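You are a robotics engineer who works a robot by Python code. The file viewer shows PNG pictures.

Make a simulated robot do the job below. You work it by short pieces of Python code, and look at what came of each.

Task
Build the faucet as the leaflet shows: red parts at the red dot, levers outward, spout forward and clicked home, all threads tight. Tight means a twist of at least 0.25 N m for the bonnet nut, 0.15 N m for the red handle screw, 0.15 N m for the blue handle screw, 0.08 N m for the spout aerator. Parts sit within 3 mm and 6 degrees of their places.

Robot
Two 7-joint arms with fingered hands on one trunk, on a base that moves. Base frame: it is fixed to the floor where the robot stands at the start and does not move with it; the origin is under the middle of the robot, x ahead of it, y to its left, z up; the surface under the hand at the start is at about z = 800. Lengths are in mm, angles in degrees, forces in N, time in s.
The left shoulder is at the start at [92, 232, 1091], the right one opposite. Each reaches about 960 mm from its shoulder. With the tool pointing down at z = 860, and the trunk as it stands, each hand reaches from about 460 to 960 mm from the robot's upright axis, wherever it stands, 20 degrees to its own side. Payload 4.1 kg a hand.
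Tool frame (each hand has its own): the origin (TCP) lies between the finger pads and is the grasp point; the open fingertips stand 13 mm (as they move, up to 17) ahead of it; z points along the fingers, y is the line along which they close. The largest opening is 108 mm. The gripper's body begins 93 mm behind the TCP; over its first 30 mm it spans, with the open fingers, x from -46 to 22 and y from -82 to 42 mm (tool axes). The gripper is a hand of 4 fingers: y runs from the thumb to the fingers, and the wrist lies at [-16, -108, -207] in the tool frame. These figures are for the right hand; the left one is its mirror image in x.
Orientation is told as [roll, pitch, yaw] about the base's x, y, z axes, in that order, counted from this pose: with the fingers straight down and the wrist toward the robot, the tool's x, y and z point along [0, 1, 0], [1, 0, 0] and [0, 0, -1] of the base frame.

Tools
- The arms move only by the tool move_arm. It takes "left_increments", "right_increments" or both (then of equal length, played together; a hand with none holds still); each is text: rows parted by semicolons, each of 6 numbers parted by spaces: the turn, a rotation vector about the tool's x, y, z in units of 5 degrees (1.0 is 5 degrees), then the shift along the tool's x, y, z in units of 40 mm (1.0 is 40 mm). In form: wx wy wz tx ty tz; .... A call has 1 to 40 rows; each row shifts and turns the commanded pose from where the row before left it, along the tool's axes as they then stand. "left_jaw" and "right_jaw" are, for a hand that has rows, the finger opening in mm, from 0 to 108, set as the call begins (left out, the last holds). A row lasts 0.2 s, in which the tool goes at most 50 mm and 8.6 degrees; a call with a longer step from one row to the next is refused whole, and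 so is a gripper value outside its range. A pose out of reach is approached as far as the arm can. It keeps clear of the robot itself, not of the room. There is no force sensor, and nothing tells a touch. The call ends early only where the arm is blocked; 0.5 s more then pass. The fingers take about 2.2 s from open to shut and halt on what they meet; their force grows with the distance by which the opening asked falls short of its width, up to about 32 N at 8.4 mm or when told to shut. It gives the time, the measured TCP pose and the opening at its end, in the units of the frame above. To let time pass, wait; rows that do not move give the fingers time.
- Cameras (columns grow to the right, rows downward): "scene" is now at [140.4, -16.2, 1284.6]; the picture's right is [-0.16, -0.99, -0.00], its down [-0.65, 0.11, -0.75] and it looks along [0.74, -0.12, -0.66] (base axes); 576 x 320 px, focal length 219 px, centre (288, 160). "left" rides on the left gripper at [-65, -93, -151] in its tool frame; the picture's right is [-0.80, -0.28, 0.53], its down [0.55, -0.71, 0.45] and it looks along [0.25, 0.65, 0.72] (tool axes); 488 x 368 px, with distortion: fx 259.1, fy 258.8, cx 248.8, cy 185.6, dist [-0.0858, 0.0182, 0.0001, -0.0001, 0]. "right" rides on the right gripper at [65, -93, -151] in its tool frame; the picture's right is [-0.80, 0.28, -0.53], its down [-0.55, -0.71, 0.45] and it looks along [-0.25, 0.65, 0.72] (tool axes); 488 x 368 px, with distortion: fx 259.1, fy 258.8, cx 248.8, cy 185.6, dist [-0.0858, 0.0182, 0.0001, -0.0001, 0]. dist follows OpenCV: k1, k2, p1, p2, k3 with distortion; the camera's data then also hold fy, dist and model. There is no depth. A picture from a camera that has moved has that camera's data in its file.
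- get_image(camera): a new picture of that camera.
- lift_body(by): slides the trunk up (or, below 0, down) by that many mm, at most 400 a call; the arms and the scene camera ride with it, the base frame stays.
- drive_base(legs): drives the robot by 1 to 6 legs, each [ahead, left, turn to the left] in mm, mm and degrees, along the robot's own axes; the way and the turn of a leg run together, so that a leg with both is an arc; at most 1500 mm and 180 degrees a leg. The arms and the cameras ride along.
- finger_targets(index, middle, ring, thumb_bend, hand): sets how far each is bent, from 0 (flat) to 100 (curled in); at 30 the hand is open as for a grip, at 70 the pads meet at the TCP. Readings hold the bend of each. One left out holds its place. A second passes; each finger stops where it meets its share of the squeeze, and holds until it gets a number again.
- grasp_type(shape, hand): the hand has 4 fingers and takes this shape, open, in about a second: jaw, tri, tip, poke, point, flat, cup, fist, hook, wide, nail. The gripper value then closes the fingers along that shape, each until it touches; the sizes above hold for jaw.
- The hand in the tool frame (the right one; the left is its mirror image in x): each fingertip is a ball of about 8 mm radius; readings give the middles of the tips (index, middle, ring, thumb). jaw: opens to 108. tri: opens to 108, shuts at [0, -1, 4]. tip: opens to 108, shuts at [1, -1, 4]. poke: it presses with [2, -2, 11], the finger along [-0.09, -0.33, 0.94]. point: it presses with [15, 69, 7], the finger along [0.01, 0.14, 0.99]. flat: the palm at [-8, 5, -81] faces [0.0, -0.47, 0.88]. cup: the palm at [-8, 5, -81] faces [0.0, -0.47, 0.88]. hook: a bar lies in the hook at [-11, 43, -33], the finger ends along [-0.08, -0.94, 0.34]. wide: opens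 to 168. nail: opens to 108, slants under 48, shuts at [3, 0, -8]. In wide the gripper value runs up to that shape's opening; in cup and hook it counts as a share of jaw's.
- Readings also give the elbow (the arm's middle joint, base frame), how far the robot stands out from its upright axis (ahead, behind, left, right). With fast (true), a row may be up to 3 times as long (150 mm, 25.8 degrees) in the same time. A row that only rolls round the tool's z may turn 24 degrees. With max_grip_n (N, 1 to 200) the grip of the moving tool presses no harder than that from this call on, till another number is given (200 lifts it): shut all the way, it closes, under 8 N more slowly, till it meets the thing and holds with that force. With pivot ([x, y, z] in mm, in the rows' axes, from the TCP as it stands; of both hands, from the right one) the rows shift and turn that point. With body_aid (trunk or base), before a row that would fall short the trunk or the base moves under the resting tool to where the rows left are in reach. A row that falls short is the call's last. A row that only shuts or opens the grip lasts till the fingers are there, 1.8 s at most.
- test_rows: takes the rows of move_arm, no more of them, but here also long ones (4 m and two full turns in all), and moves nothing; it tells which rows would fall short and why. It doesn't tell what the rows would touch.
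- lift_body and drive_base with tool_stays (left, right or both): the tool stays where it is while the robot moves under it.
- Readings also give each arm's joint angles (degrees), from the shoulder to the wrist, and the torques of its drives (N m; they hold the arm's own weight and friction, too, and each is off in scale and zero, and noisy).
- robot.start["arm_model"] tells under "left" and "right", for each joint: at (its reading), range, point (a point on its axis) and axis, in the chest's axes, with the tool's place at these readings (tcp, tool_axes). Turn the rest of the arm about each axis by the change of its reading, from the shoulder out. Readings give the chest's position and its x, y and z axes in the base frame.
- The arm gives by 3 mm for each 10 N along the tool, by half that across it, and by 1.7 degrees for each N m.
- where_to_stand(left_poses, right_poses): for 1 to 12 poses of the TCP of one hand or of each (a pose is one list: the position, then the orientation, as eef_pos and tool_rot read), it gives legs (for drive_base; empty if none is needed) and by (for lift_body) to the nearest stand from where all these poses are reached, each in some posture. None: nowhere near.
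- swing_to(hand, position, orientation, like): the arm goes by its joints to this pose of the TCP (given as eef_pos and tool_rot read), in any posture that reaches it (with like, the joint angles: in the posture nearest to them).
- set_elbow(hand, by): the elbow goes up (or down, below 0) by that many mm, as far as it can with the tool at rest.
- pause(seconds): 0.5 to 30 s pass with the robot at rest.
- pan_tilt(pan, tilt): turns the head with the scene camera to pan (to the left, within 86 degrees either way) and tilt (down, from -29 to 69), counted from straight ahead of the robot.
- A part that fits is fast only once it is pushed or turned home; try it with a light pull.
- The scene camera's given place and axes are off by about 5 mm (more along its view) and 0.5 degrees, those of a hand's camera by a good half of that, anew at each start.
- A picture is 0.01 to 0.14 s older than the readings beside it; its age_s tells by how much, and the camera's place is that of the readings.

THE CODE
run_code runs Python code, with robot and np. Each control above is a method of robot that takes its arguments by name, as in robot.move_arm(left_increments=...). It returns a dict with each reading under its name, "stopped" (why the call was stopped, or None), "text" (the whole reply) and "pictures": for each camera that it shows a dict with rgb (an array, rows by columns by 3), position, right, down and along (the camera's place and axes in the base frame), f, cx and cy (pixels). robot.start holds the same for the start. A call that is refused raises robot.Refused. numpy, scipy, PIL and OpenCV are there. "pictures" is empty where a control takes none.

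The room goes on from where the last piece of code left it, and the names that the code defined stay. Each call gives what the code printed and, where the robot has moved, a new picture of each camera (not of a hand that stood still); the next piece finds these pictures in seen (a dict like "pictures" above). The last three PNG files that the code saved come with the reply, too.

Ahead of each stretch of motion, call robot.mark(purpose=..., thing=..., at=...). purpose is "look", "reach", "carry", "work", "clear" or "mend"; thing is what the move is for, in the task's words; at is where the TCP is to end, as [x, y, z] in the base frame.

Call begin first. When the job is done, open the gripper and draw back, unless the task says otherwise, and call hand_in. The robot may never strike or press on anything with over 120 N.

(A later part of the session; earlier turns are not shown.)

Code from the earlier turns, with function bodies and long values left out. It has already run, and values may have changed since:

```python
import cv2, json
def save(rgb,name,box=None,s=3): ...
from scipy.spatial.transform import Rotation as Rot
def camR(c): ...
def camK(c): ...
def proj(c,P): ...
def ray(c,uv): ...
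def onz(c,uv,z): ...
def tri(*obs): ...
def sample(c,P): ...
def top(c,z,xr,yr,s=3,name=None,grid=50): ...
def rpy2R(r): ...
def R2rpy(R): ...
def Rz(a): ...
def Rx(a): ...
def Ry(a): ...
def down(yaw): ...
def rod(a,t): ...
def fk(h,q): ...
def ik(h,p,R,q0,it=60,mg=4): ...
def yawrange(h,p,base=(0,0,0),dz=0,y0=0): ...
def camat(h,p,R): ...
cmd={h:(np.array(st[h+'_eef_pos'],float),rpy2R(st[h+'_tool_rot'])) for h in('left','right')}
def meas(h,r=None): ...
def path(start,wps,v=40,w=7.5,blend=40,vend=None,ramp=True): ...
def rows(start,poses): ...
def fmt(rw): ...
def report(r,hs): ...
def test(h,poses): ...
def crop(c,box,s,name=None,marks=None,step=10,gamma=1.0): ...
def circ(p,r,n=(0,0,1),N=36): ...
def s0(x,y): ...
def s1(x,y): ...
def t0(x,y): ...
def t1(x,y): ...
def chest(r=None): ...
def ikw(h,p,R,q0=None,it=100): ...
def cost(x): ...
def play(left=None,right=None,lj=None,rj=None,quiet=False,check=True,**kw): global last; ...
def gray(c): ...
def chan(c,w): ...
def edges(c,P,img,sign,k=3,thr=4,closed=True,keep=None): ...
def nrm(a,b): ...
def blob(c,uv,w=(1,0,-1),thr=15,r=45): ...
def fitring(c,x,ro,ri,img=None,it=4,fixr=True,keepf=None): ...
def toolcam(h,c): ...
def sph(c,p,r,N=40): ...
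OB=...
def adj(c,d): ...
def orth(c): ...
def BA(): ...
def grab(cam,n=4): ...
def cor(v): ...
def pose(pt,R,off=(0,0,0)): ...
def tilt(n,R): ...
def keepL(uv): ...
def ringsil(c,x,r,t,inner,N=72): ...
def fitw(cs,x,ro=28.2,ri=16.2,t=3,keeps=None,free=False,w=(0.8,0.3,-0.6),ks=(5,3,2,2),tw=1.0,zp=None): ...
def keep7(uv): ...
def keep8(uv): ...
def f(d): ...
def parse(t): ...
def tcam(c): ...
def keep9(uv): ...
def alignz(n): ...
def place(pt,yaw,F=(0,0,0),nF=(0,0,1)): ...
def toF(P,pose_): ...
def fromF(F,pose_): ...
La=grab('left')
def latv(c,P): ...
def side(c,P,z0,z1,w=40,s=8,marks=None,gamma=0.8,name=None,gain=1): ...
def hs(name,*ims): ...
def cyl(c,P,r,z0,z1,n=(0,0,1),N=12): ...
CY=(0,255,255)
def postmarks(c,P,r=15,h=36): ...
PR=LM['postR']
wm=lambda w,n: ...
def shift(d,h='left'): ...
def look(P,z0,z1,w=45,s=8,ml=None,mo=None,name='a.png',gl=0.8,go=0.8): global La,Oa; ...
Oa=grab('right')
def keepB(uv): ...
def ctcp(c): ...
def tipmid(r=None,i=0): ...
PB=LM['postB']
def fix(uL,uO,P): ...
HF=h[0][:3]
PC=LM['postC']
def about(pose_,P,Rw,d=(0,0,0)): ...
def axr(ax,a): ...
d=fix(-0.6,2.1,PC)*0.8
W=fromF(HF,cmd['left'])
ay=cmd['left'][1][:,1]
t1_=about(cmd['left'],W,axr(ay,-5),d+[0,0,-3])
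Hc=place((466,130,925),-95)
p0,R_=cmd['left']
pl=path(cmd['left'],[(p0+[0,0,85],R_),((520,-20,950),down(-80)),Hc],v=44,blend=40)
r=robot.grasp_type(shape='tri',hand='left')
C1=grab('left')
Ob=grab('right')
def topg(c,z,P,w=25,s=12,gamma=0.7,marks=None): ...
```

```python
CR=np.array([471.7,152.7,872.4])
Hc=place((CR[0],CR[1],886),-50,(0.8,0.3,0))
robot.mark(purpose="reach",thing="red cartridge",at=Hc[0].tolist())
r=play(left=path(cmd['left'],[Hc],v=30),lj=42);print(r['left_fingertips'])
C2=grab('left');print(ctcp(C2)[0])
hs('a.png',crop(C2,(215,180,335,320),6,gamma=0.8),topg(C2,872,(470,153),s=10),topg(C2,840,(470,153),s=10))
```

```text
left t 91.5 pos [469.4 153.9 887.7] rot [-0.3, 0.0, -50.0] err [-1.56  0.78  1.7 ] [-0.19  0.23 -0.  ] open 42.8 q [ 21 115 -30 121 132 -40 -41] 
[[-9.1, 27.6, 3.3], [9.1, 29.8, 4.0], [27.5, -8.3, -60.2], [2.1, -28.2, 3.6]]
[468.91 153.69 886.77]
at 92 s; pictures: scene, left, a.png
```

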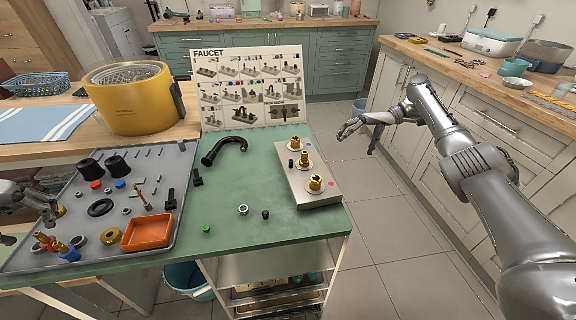

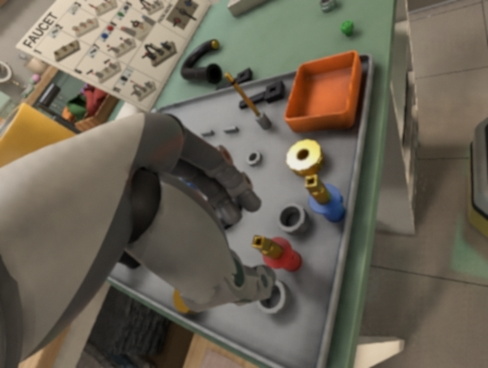

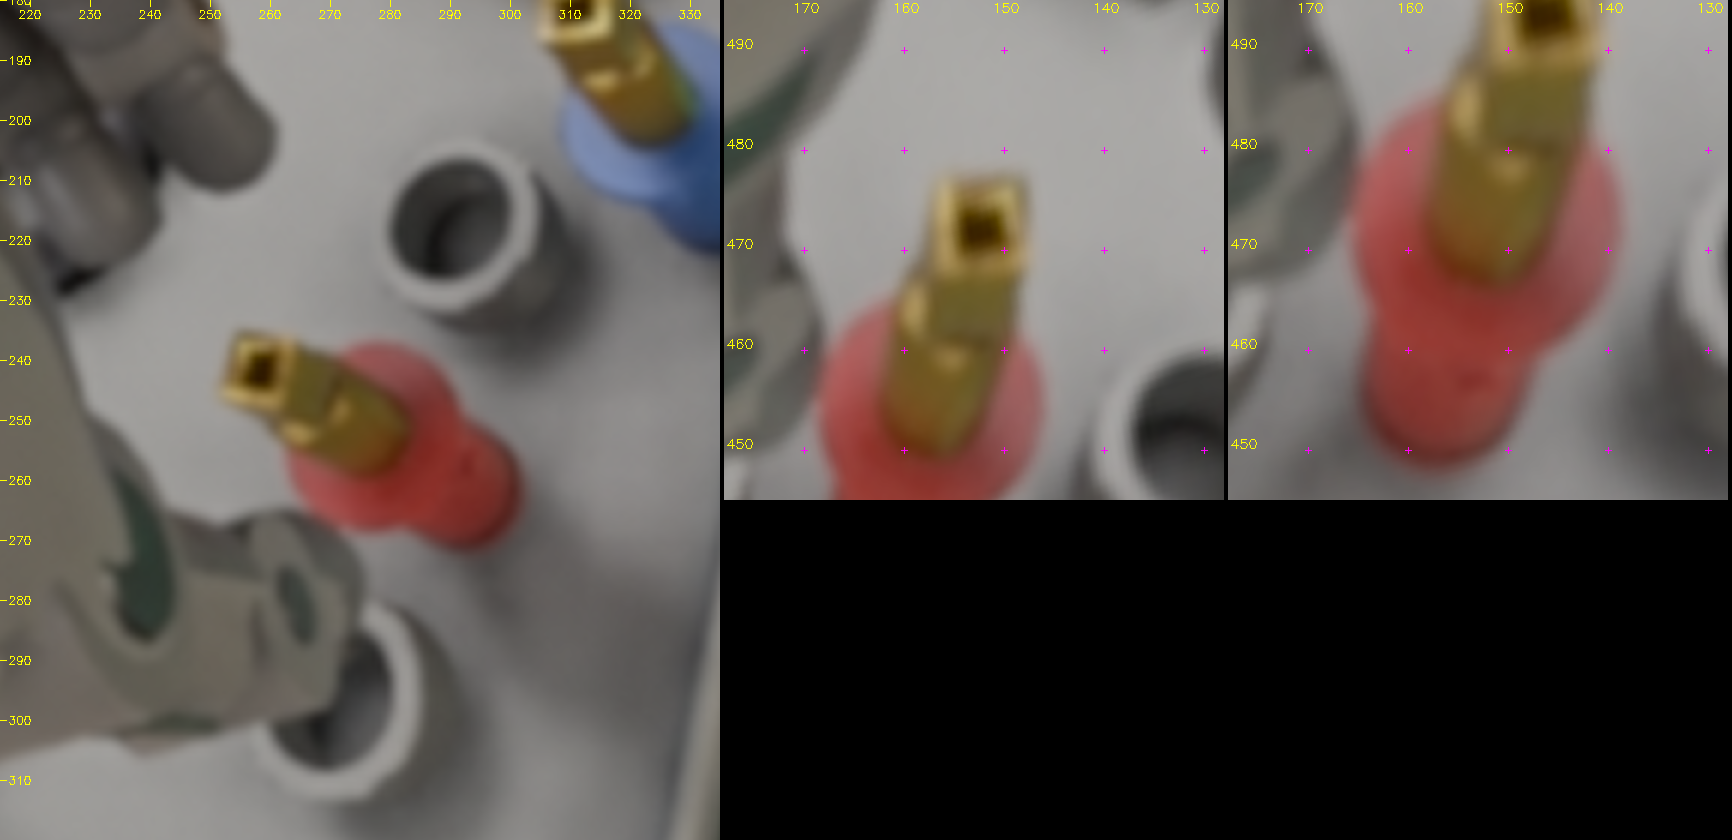

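```python
CR=np.array([472.05,152.3,872]);d=CR-fromF((0.8,0.3,0),ctcp(C2));print(d)
G=cmd['left'][0]+d;G[2]=854;Rg=cmd['left'][1]
robot.mark(purpose="reach",thing="red cartridge",at=G.tolist())
r=play(left=path(cmd['left'],[(G+[0,0,18],Rg),(G,Rg)],v=9,blend=6),lj=30);print(r['left_fingertips'])
C3=grab('left');print(ctcp(C3)[0]);T=tcam(C3)
zf=840-0.5*(ctcp(C3)[0][2]+meas('left')[0][2]);print(zf)
hs('a.png',crop(C3,(215,180,315,300),7,gamma=0.8),topg(T,zf,(0,0),s=12,marks=[(circ((0.8,0.3,zf),13.6),CY)]))
```

```text
[  2.39  -0.98 -14.76]
left t 93.2 pos [472.3 153.2 856.1] rot [-0.3, 0.0, -50.0] err [-1.05  1.06  2.1 ] [-0.19  0.23 -0.  ] open 27.2 q [ 19 111 -31 121 127 -37 -40] 
[[-9.0, 23.1, 5.4], [8.7, 21.8, 4.8], [27.5, -8.3, -60.2], [1.2, -23.5, 3.4]]
[470.91 154.51 855.02]
-15.559709368811696
at 93 s; pictures: scene, left, a.png
```

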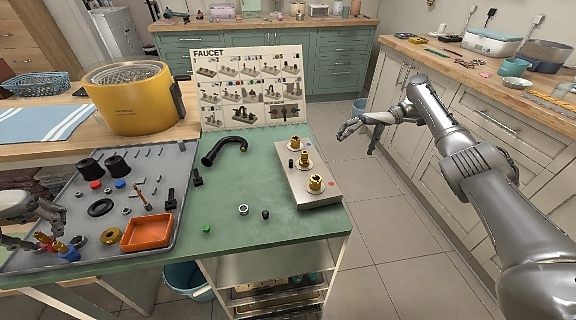

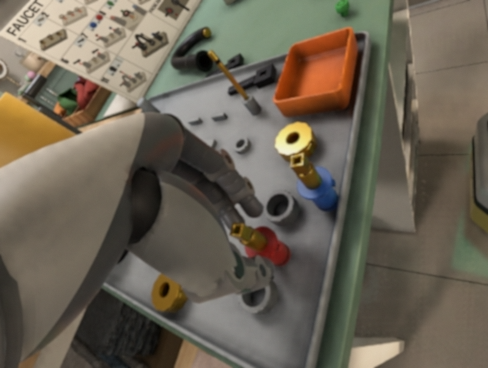

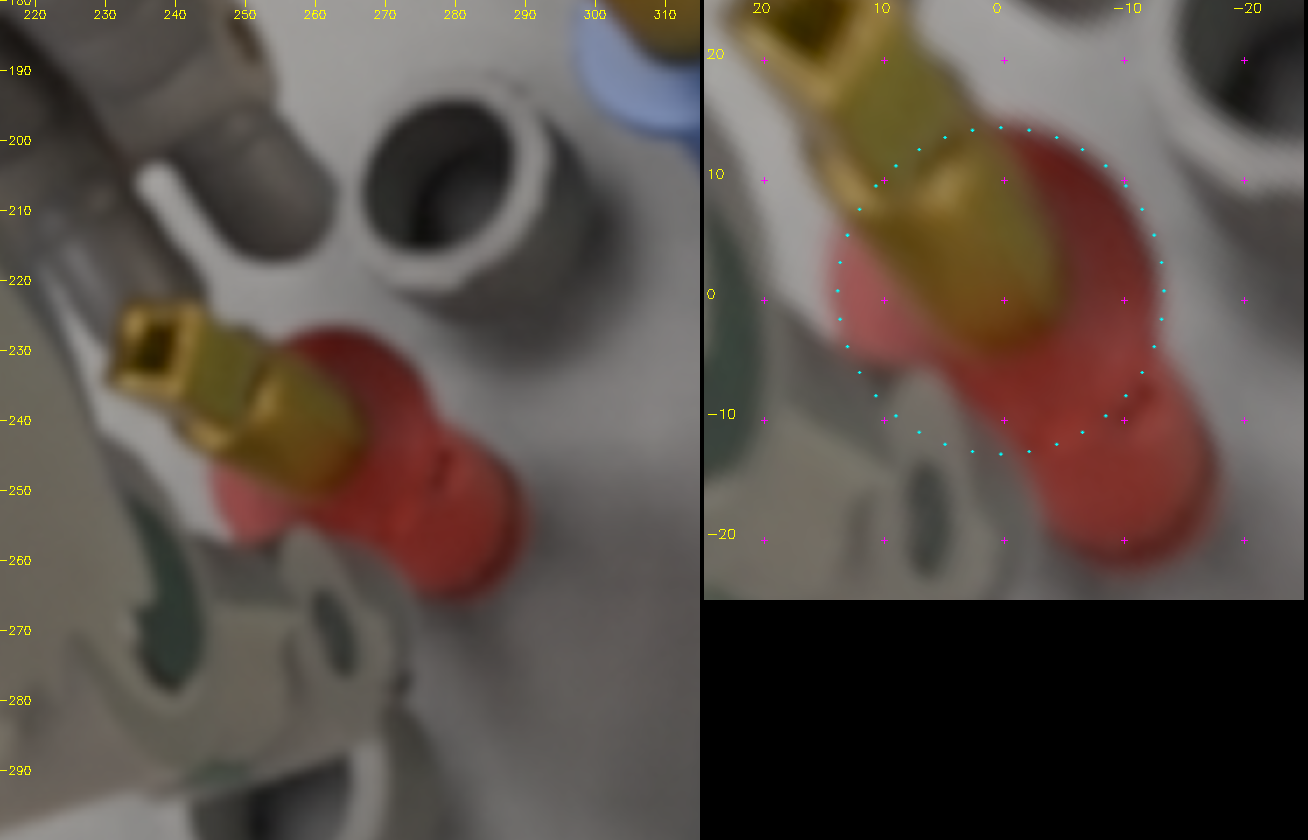

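```python
r=play(left=[cmd['left']],lj=0,max_grip_n=15);print(r['left_fingertips'])
C4=grab('left')
hs('a.png',crop(C3,(215,190,305,290),8,gamma=0.8),crop(C4,(215,190,305,290),8,gamma=0.8))
```

```text
left t 94.5 pos [472.8 153.  855.6] rot [-0.3, 0.0, -50.0] err [-0.55  0.86  1.6 ] [-0.19  0.23 -0.  ] open 5.2 q [ 19 111 -31 121 127 -38 -40] 
[[-9.7, 8.9, 4.4], [10.0, 8.9, 4.3], [27.1, -8.0, -61.8], [-0.9, -11.0, 3.1]]
at 94 s; pictures: scene, left, a.png
```

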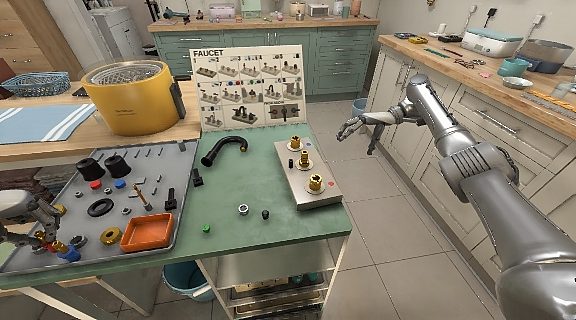

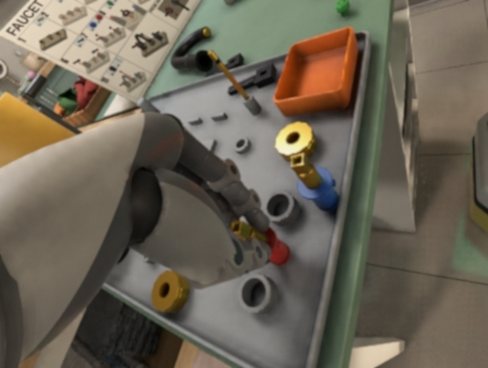

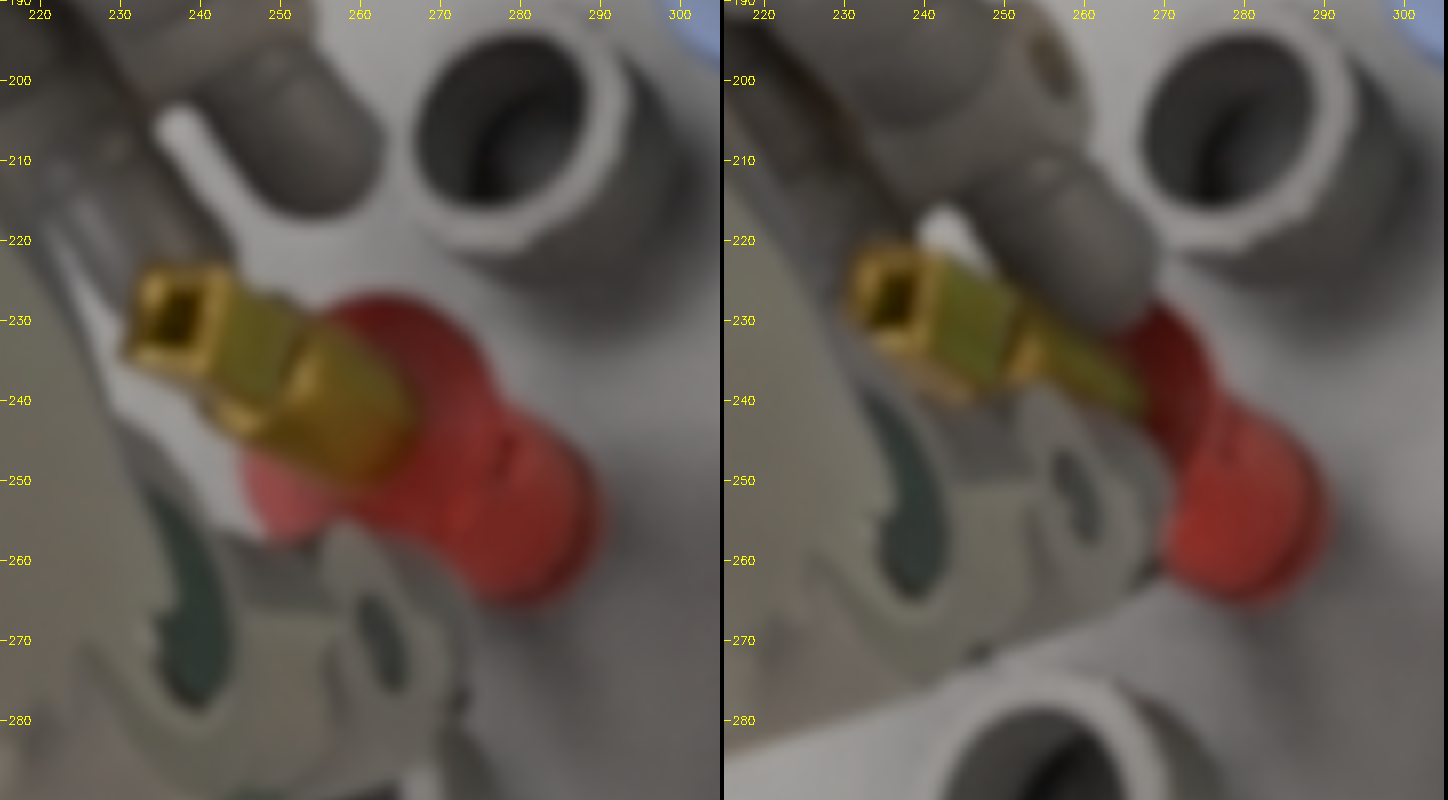

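```python
HF=np.array([0.9,0.8,-50]);H=place((PR[0]-1.5,PR[1]-1,876),-47,HF)
robot.mark(purpose="carry",thing="red cartridge",at=H[0].tolist())
p0,Rg=cmd['left']
r=play(left=path(cmd['left'],[(p0+[0,0,95],Rg),((500,-100,955),H[1]),(H[0]+[0,15,28],H[1]),H],v=40,blend=30));print(r['left_fingertips'])
look(PR,825,945,w=30,s=8,name='a.png')
T=tcam(La);hs('b.png',topg(La,869.5,PR,s=12),topg(La,ctcp(La)[0][2]+16.7,PR,s=12),crop(La,(215,190,315,290),6,gamma=0.8))
```

```text
left t 99.9 pos [ 538.2 -460.3  926.5] rot [-0.3, -0.2, -46.8] err [ 3.38 -0.53  0.5 ] [-0.35  0.08  0.2 ] open 3.6 q [ 78  23 -61 116  54 -83  56] 
[[-9.7, 8.9, 4.4], [10.2, 6.9, 3.6], [27.3, -5.1, -70.7], [-1.4, -9.5, 2.9]]
lat L [-0.2  -0.98] lat O [0.95 0.31]
at 100 s; pictures: scene, left, a.png, b.png
```

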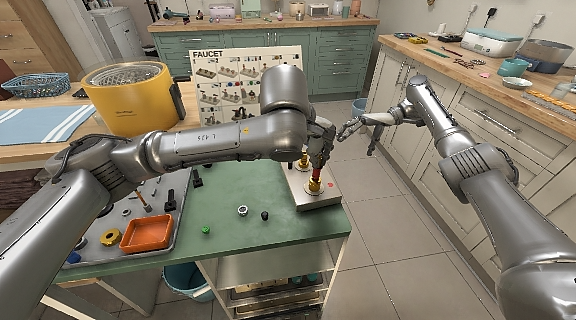

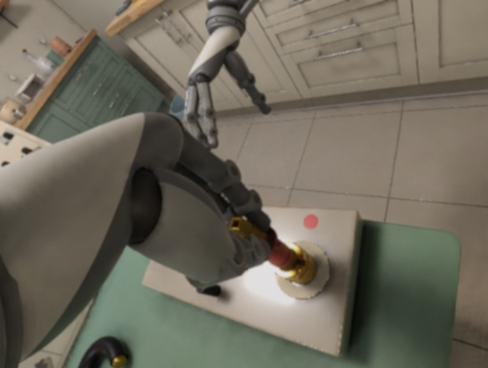

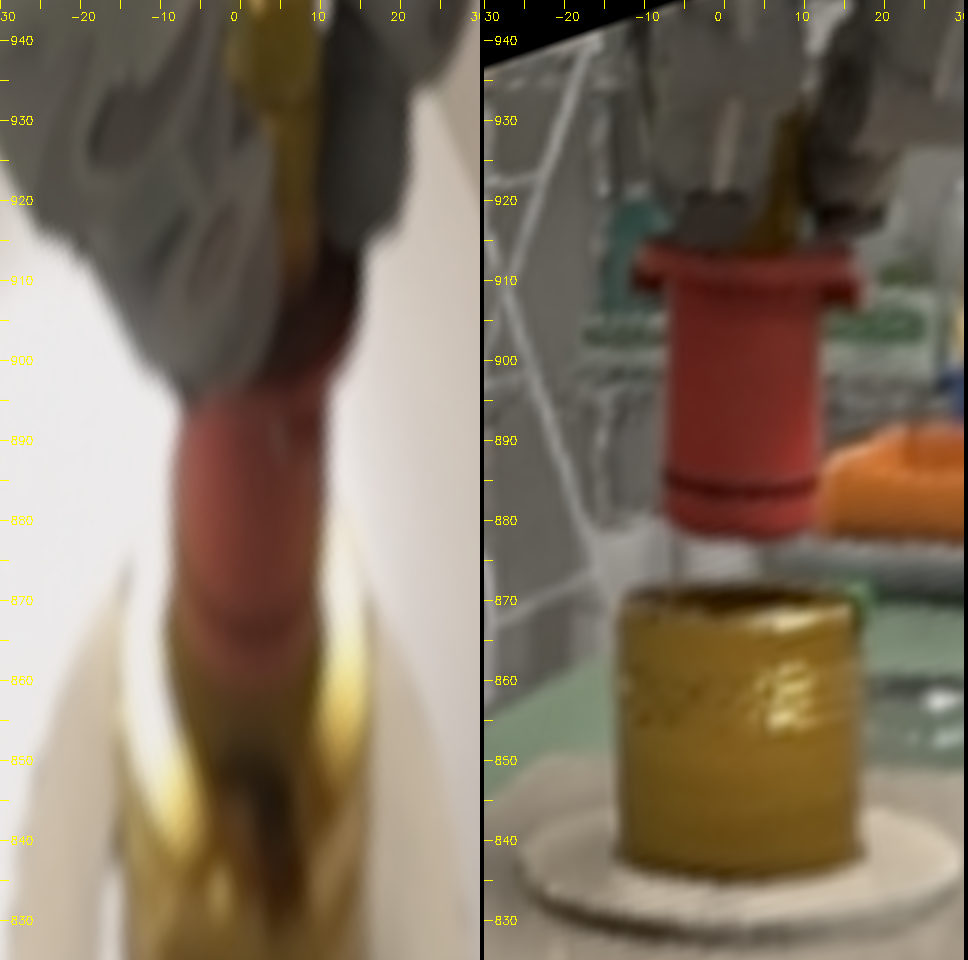

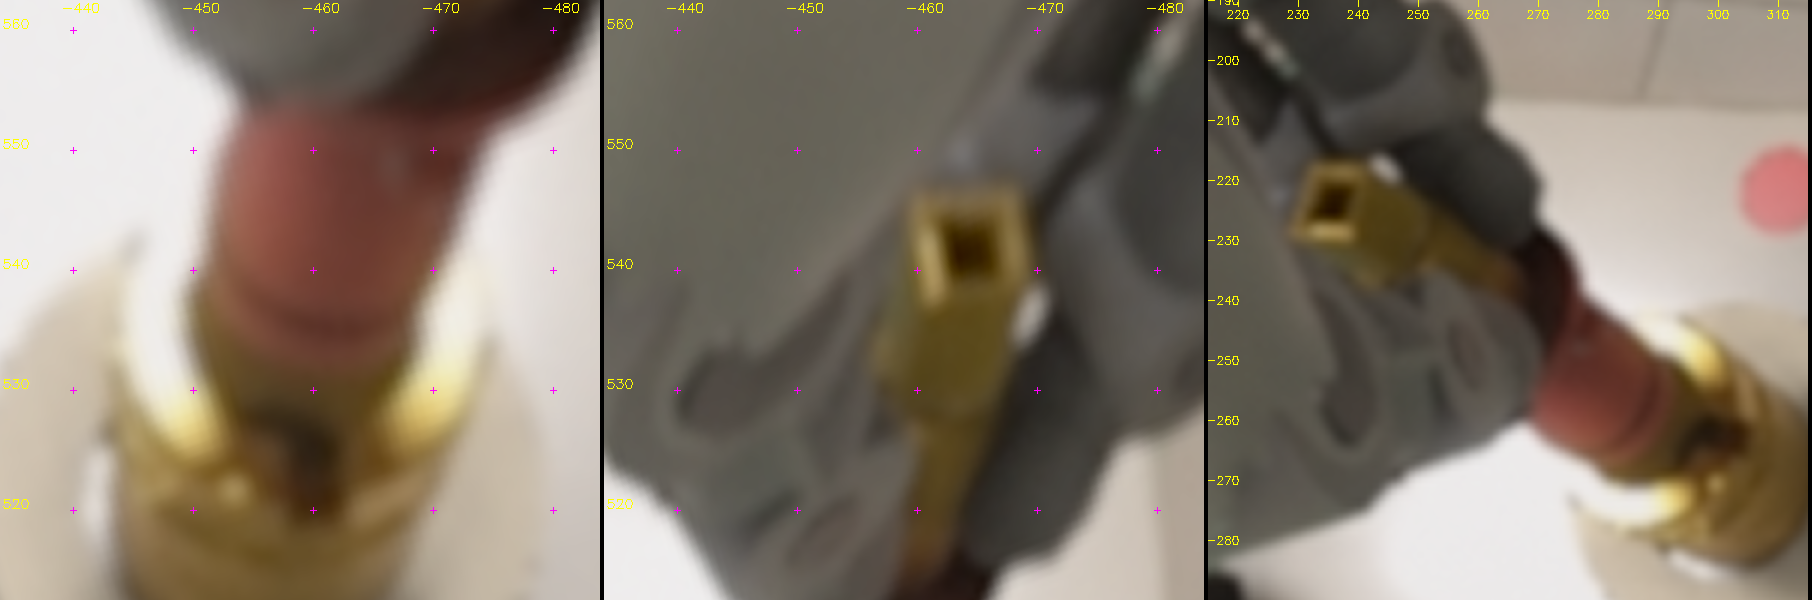

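```python
def untilt(aL,aO,P):
    """rotation that cancels leans (deg, top toward +lateral) seen by left cam and observer"""
    v=np.linalg.solve(np.array([latv(La,P)[0][:2],latv(Oa,P)[0][:2]]),np.tan(np.radians([aL,aO])));return alignz([v[0],v[1],1])
d=fix(0.3,0.6,PR);W=fromF(HF,cmd['left'])
t1_=about(cmd['left'],W,untilt(2.5,0.4,PR),d+[0,0,-6])
r=play(left=path(cmd['left'],[t1_],v=3,w=1.5));print(r['left_fingertips'])
look(PR,835,965,w=25,s=9,name='a.png')
```

```text
left t 101.4 pos [ 534.2 -456.   922.5] rot [-1.0, -3.0, -46.8] err [1.32 0.83 2.61] [-0.04  0.02  0.17] open 3.4 q [ 76  24 -61 118  51 -82  58] 
[[-10.2, 9.0, 5.9], [10.2, 6.9, 3.6], [27.3, -5.1, -70.7], [-1.4, -9.5, 2.9]]
lat L [-0.27 -0.96] lat O [0.95 0.31]
at 101 s; pictures: scene, left, a.png
```

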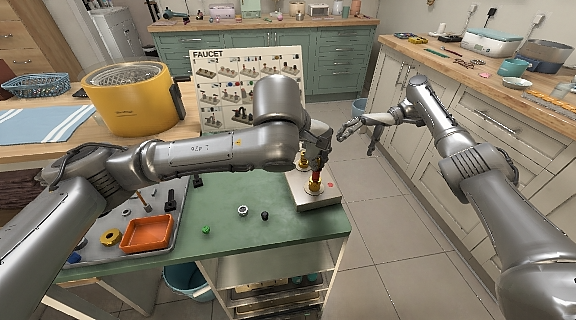

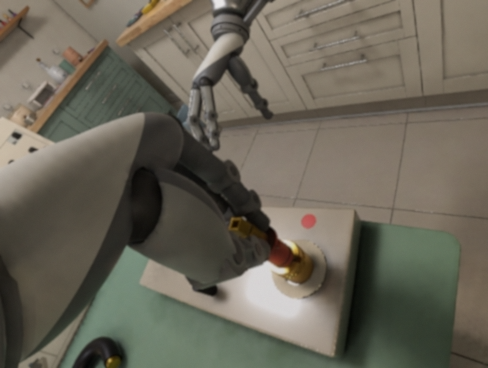

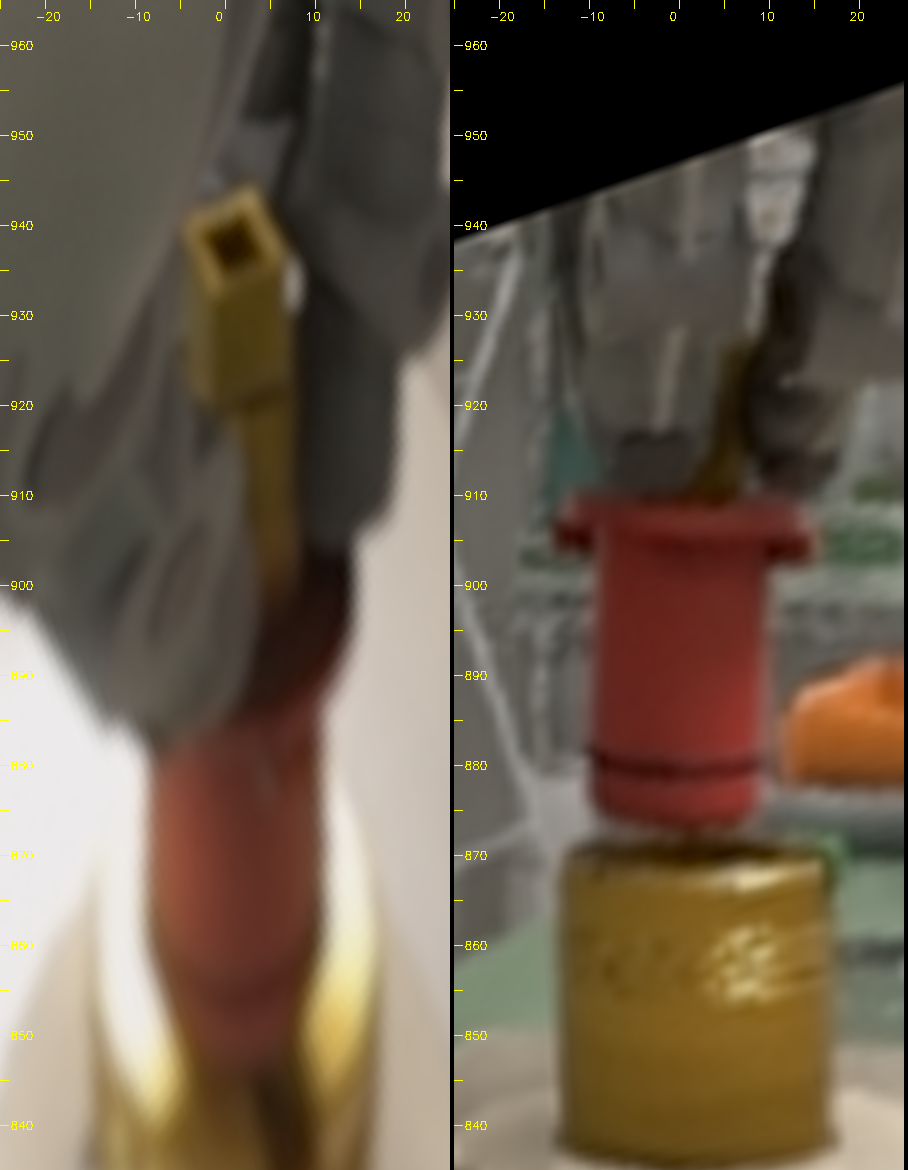

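```python
d=fix(0.2,-2.1,PR);print(d)
r=play(left=[shift(d*0.5+[0,0,-1]),shift(d+[0,0,-2]),shift(d+[0,0,-3])]);print(r['left_fingertips'])
look(PR,835,965,w=25,s=9,name='a.png')
```

```text
[ 2.36 -0.46  0.  ]
left t 102.5 pos [ 537.3 -454.8  920.8] rot [-1.1, -2.9, -46.8] err [2.07 2.5  3.91] [-0.04  0.16  0.17] open 3.4 q [ 75  24 -61 118  50 -82  57] 
[[-10.2, 9.0, 5.9], [10.2, 6.9, 3.6], [27.3, -5.1, -70.7], [-1.4, -9.5, 2.9]]
lat L [-0.29 -0.96] lat O [0.95 0.31]
at 103 s; pictures: scene, a.png
```

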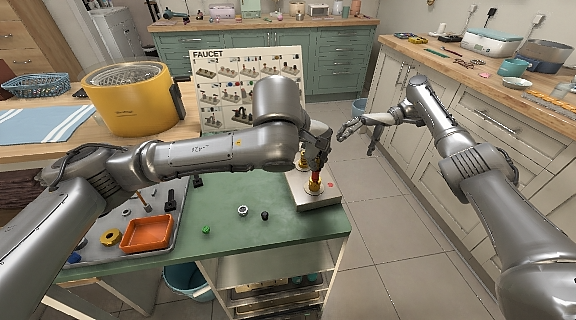

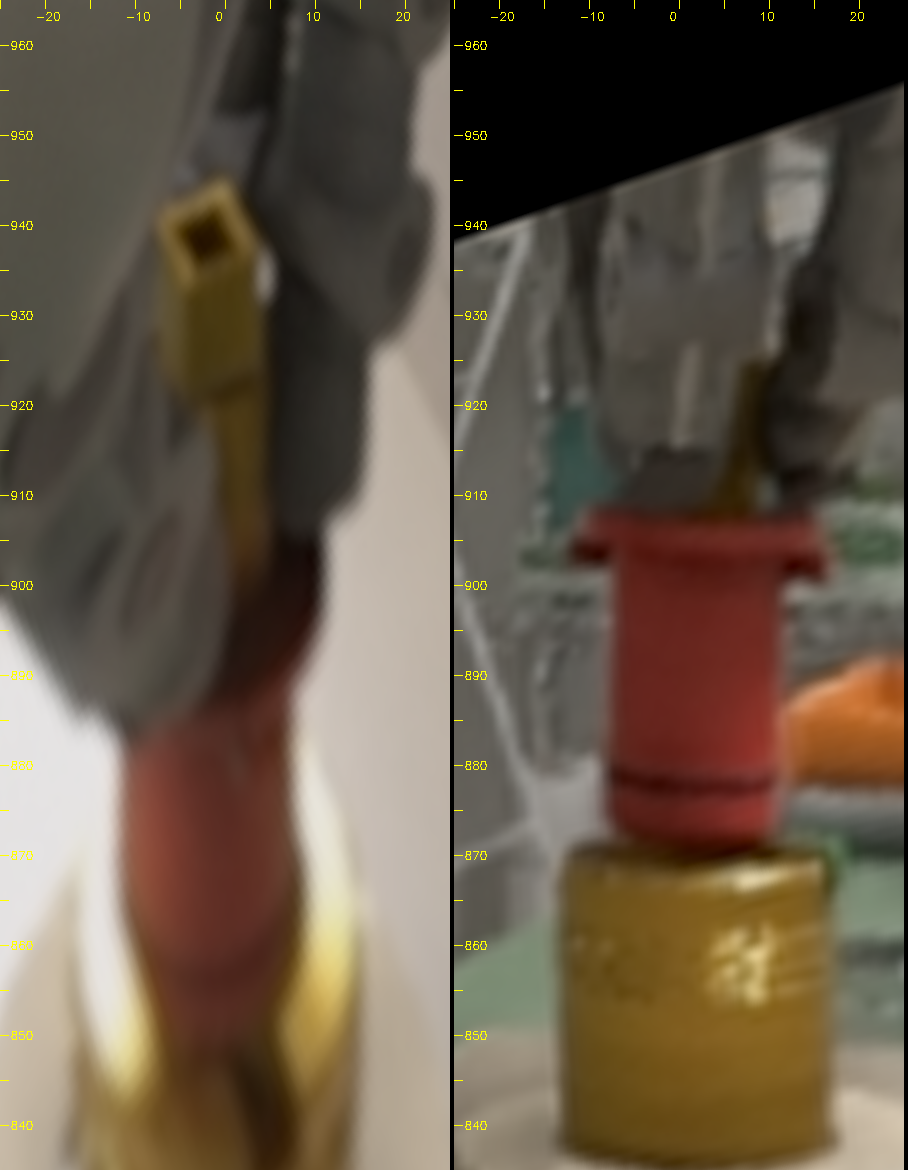

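```python
d=fix(-0.5,-0.4,PR)
robot.mark(purpose="work",thing="red cartridge",at=(cmd['left'][0]+d+[0,0,-37]).tolist())
r=play(left=[shift(d+[0,0,-z]) for z in(1.5,3.5,6,9,13,18,23,27,30)]);print(r['left_fingertips'],r['left_joint torques'])
look(PR,835,935,w=25,s=10,name='a.png')
hs('b.png',topg(La,869.5,PR,s=12),topg(La,ctcp(La)[0][2]+16.7,PR,s=12),crop(La,(215,190,315,290),6,gamma=0.8))
```

```text
left t 104.8 pos [ 538.  -455.9  890.2] rot [-1.1, -2.9, -46.7] err [2.11 2.12 3.31] [-0.04  0.16  0.27] open 4.1 q [ 72  23 -63 118  47 -80  57] 
[[-8.9, 9.2, 3.6], [10.2, 6.9, 3.6], [27.3, -5.1, -70.7], [-0.5, -10.9, 2.6]] [26.29, 4.58, 10.77, 0.83, -1.85, 0.14, -0.16]
lat L [-0.29 -0.96] lat O [0.95 0.31]
at 105 s; pictures: scene, left, a.png, b.png
```

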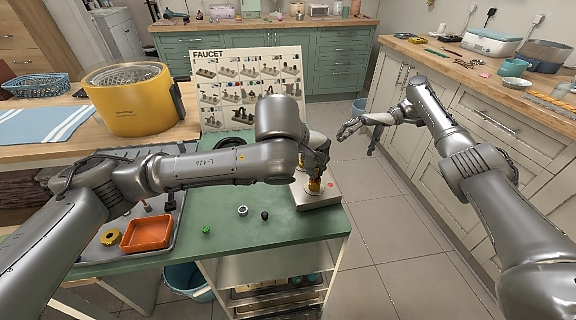

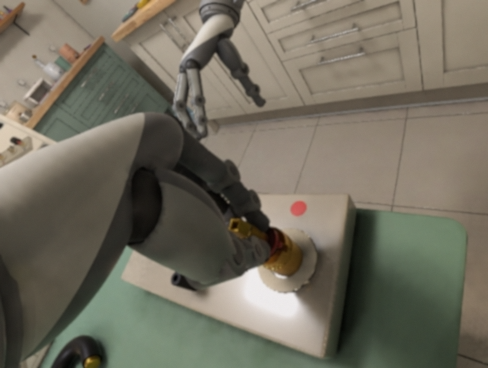

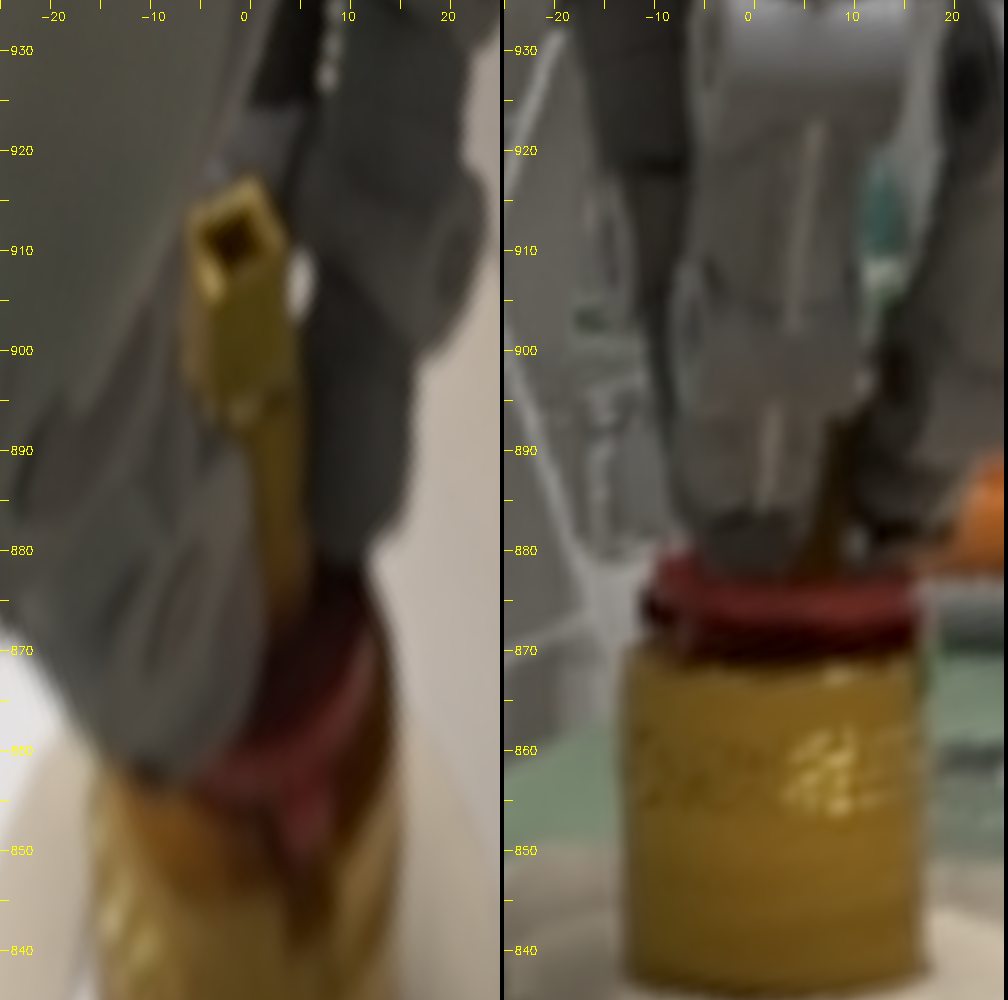

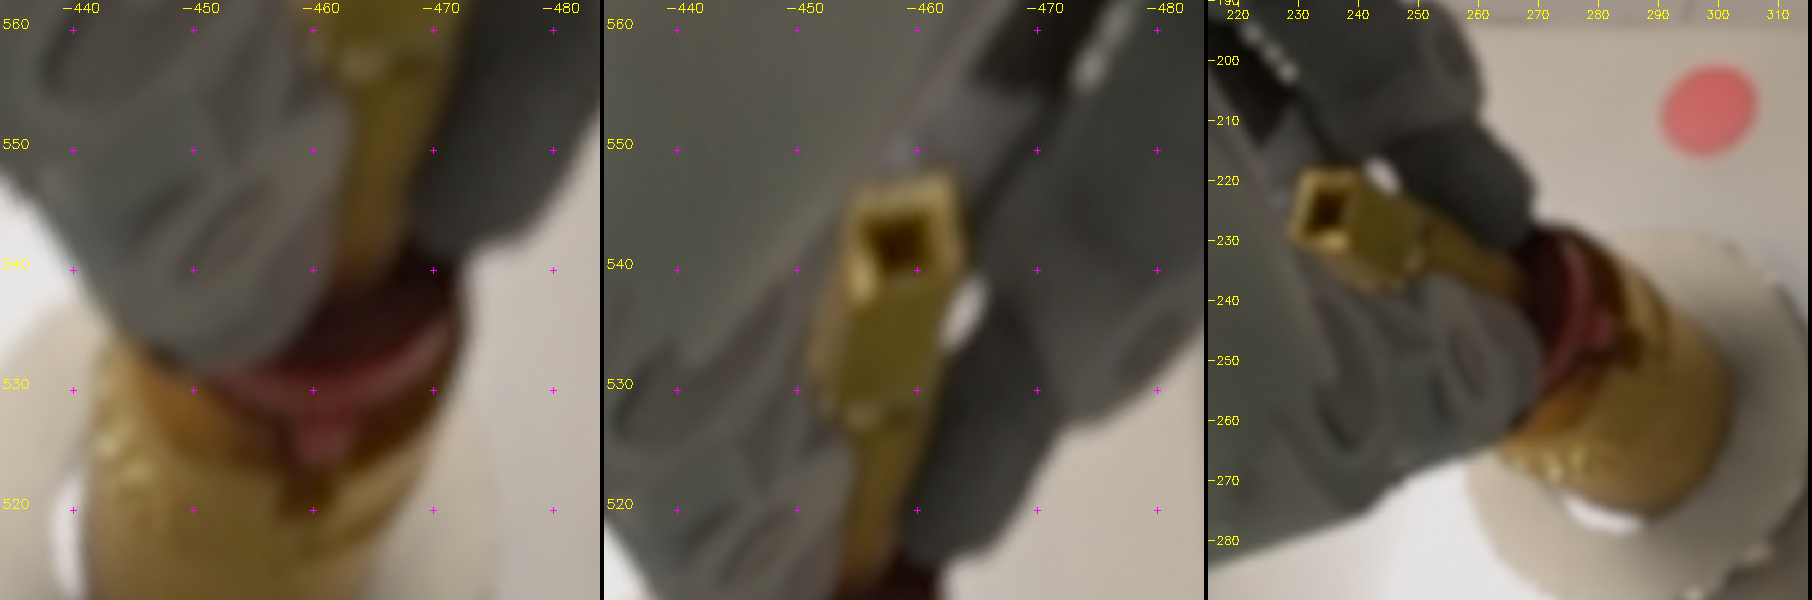

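```python
r=play(left=[shift([-0.5,-0.2,-z]) for z in(2,4,6,7.5,9,9)]);print(r['left_fingertips'],r['left_joint torques'])
look(PR,835,935,w=25,s=10,name='a.png')
```

```text
left t 106.5 pos [ 536.6 -457.2  884.3] rot [-0.9, -3.3, -47.0] err [1.21 1.02 6.41] [-0.2  -0.26 -0.02] open 4.6 q [ 72  23 -64 117  46 -79  57] 
[[-8.9, 9.2, 3.6], [10.3, 6.0, 3.1], [27.3, -5.1, -70.7], [-0.5, -10.9, 2.6]] [21.14, 3.73, 5.52, -1.25, 0.09, -0.46, -0.16]
lat L [-0.29 -0.96] lat O [0.95 0.3 ]
at 107 s; pictures: scene, left, a.png
```

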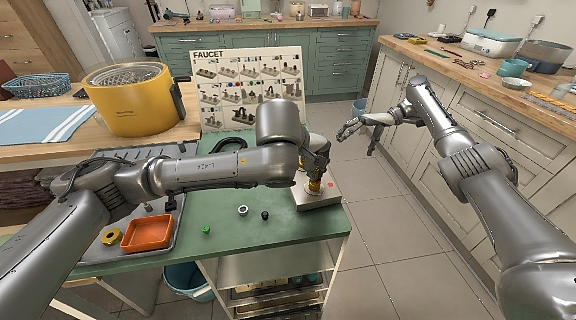

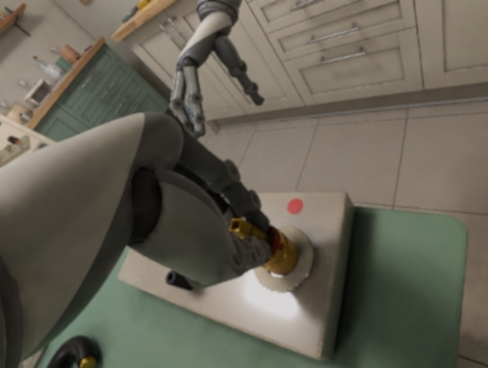

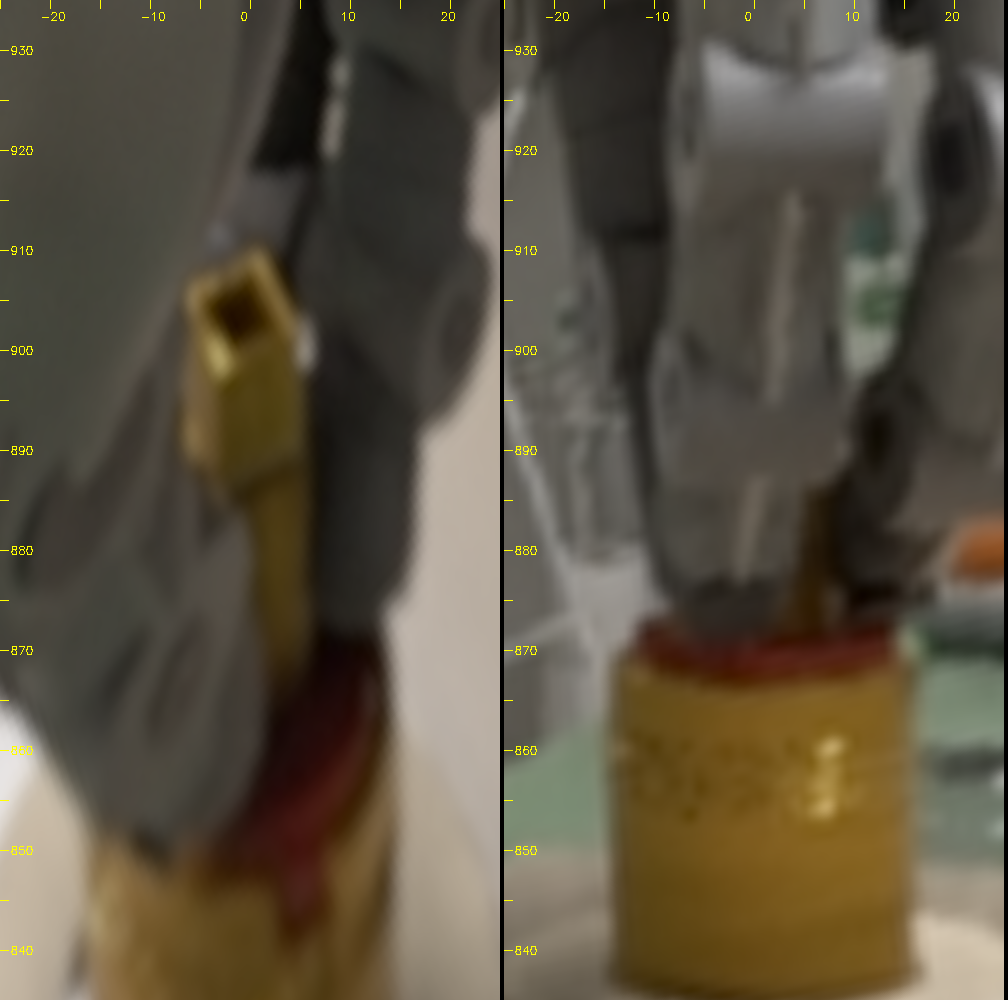

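```python
r=play(left=[shift([0,0,z]) for z in(1.5,3,3,4.5,6,7)],lj=0,max_grip_n=2);print(r['left_fingertips'],r['left_joint torques'])
look(PR,835,935,w=25,s=10,name='a.png')
```

```text
left t 108.2 pos [ 537.6 -456.2  886.5] rot [-1.1, -3.0, -46.9] err [2.21 2.02 1.61] [-0.11  0.09  0.07] open 5.6 q [ 72  23 -64 118  46 -80  57] 
[[-10.6, 8.7, 4.8], [9.7, 6.6, 4.2], [26.5, -6.7, -65.1], [0.3, -13.6, 2.9]] [28.63, 4.32, 11.85, 1.85, -2.23, 0.38, -0.1]
lat L [-0.29 -0.96] lat O [0.95 0.3 ]
at 108 s; pictures: scene, a.png
```

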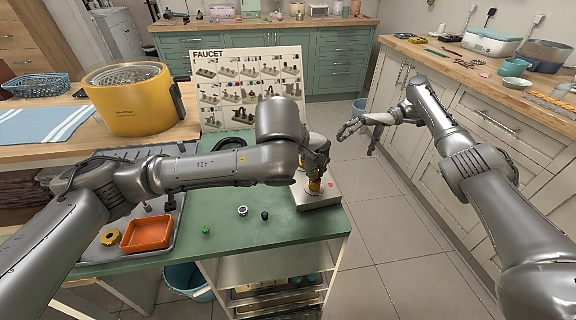

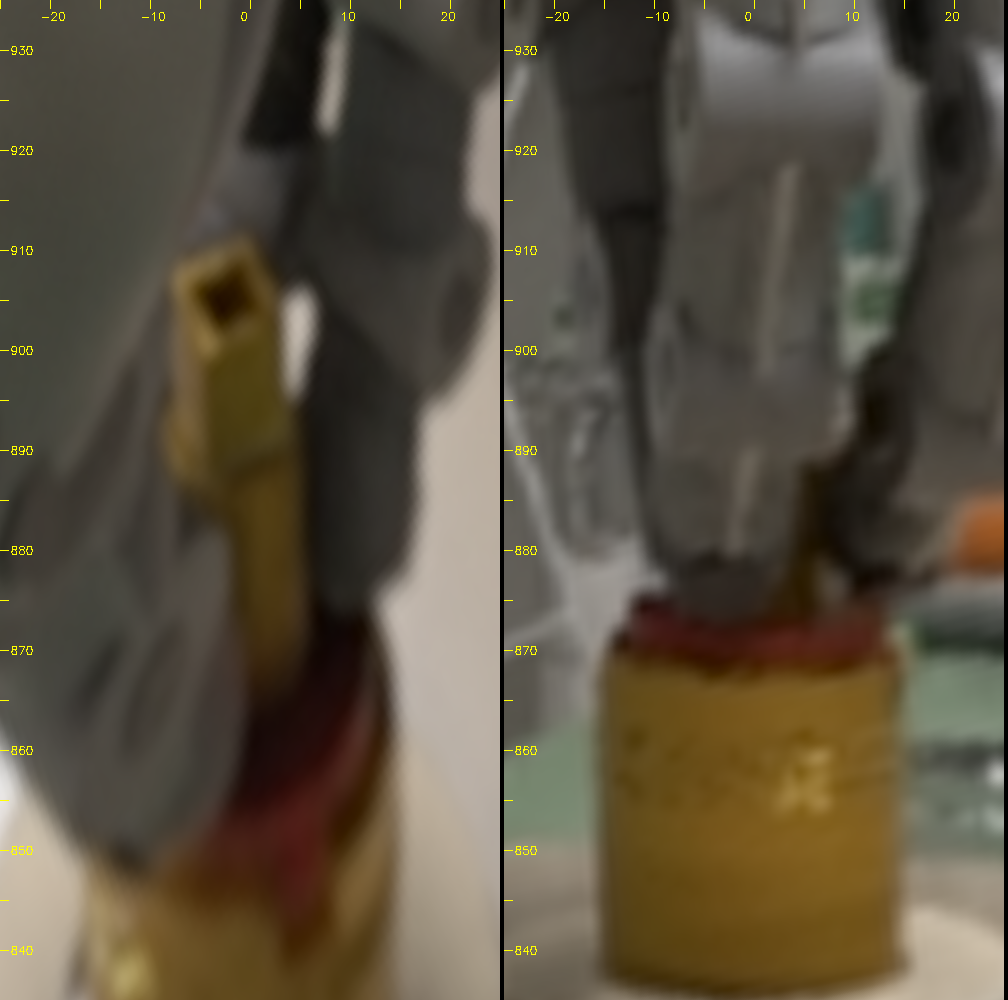

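```python
Oup=Oa
r=play(left=[shift([0,0,-z]) for z in(0,0,0,2,4,6,8,9.5,11,11,11)],lj=0,max_grip_n=25);print(r['left_fingertips'],r['left_joint torques'])
Odn=grab('right')
print(Oup['raw']['position'],Odn['raw']['position'],Ob['raw']['position'])
hs('a.png',crop(Oup,(70,55,120,110),10,gamma=0.7),crop(Odn,(70,55,120,110),10,gamma=0.7),crop(Ob,(70,55,120,110),10,gamma=0.7))
```

```text
left t 110.9 pos [ 536.4 -455.7  884.2] rot [-1.4, -3.6, -47.0] err [ 1.01  2.52 10.31] [-0.76 -0.1  -0.05] open 2.1 q [ 71  23 -64 118  46 -79  57] 
[[-6.1, 11.4, 5.5], [10.6, -5.6, -1.1], [26.8, -5.2, -70.0], [-0.9, -10.0, 3.0]] [18.48, 2.48, 3.53, -1.15, 0.44, -0.41, -0.17]
[ 644.6 -793.7  934.6] [ 644.7 -793.1  935.1] [ 644.  -791.5  934.7]
at 111 s; pictures: scene, left, a.png
```

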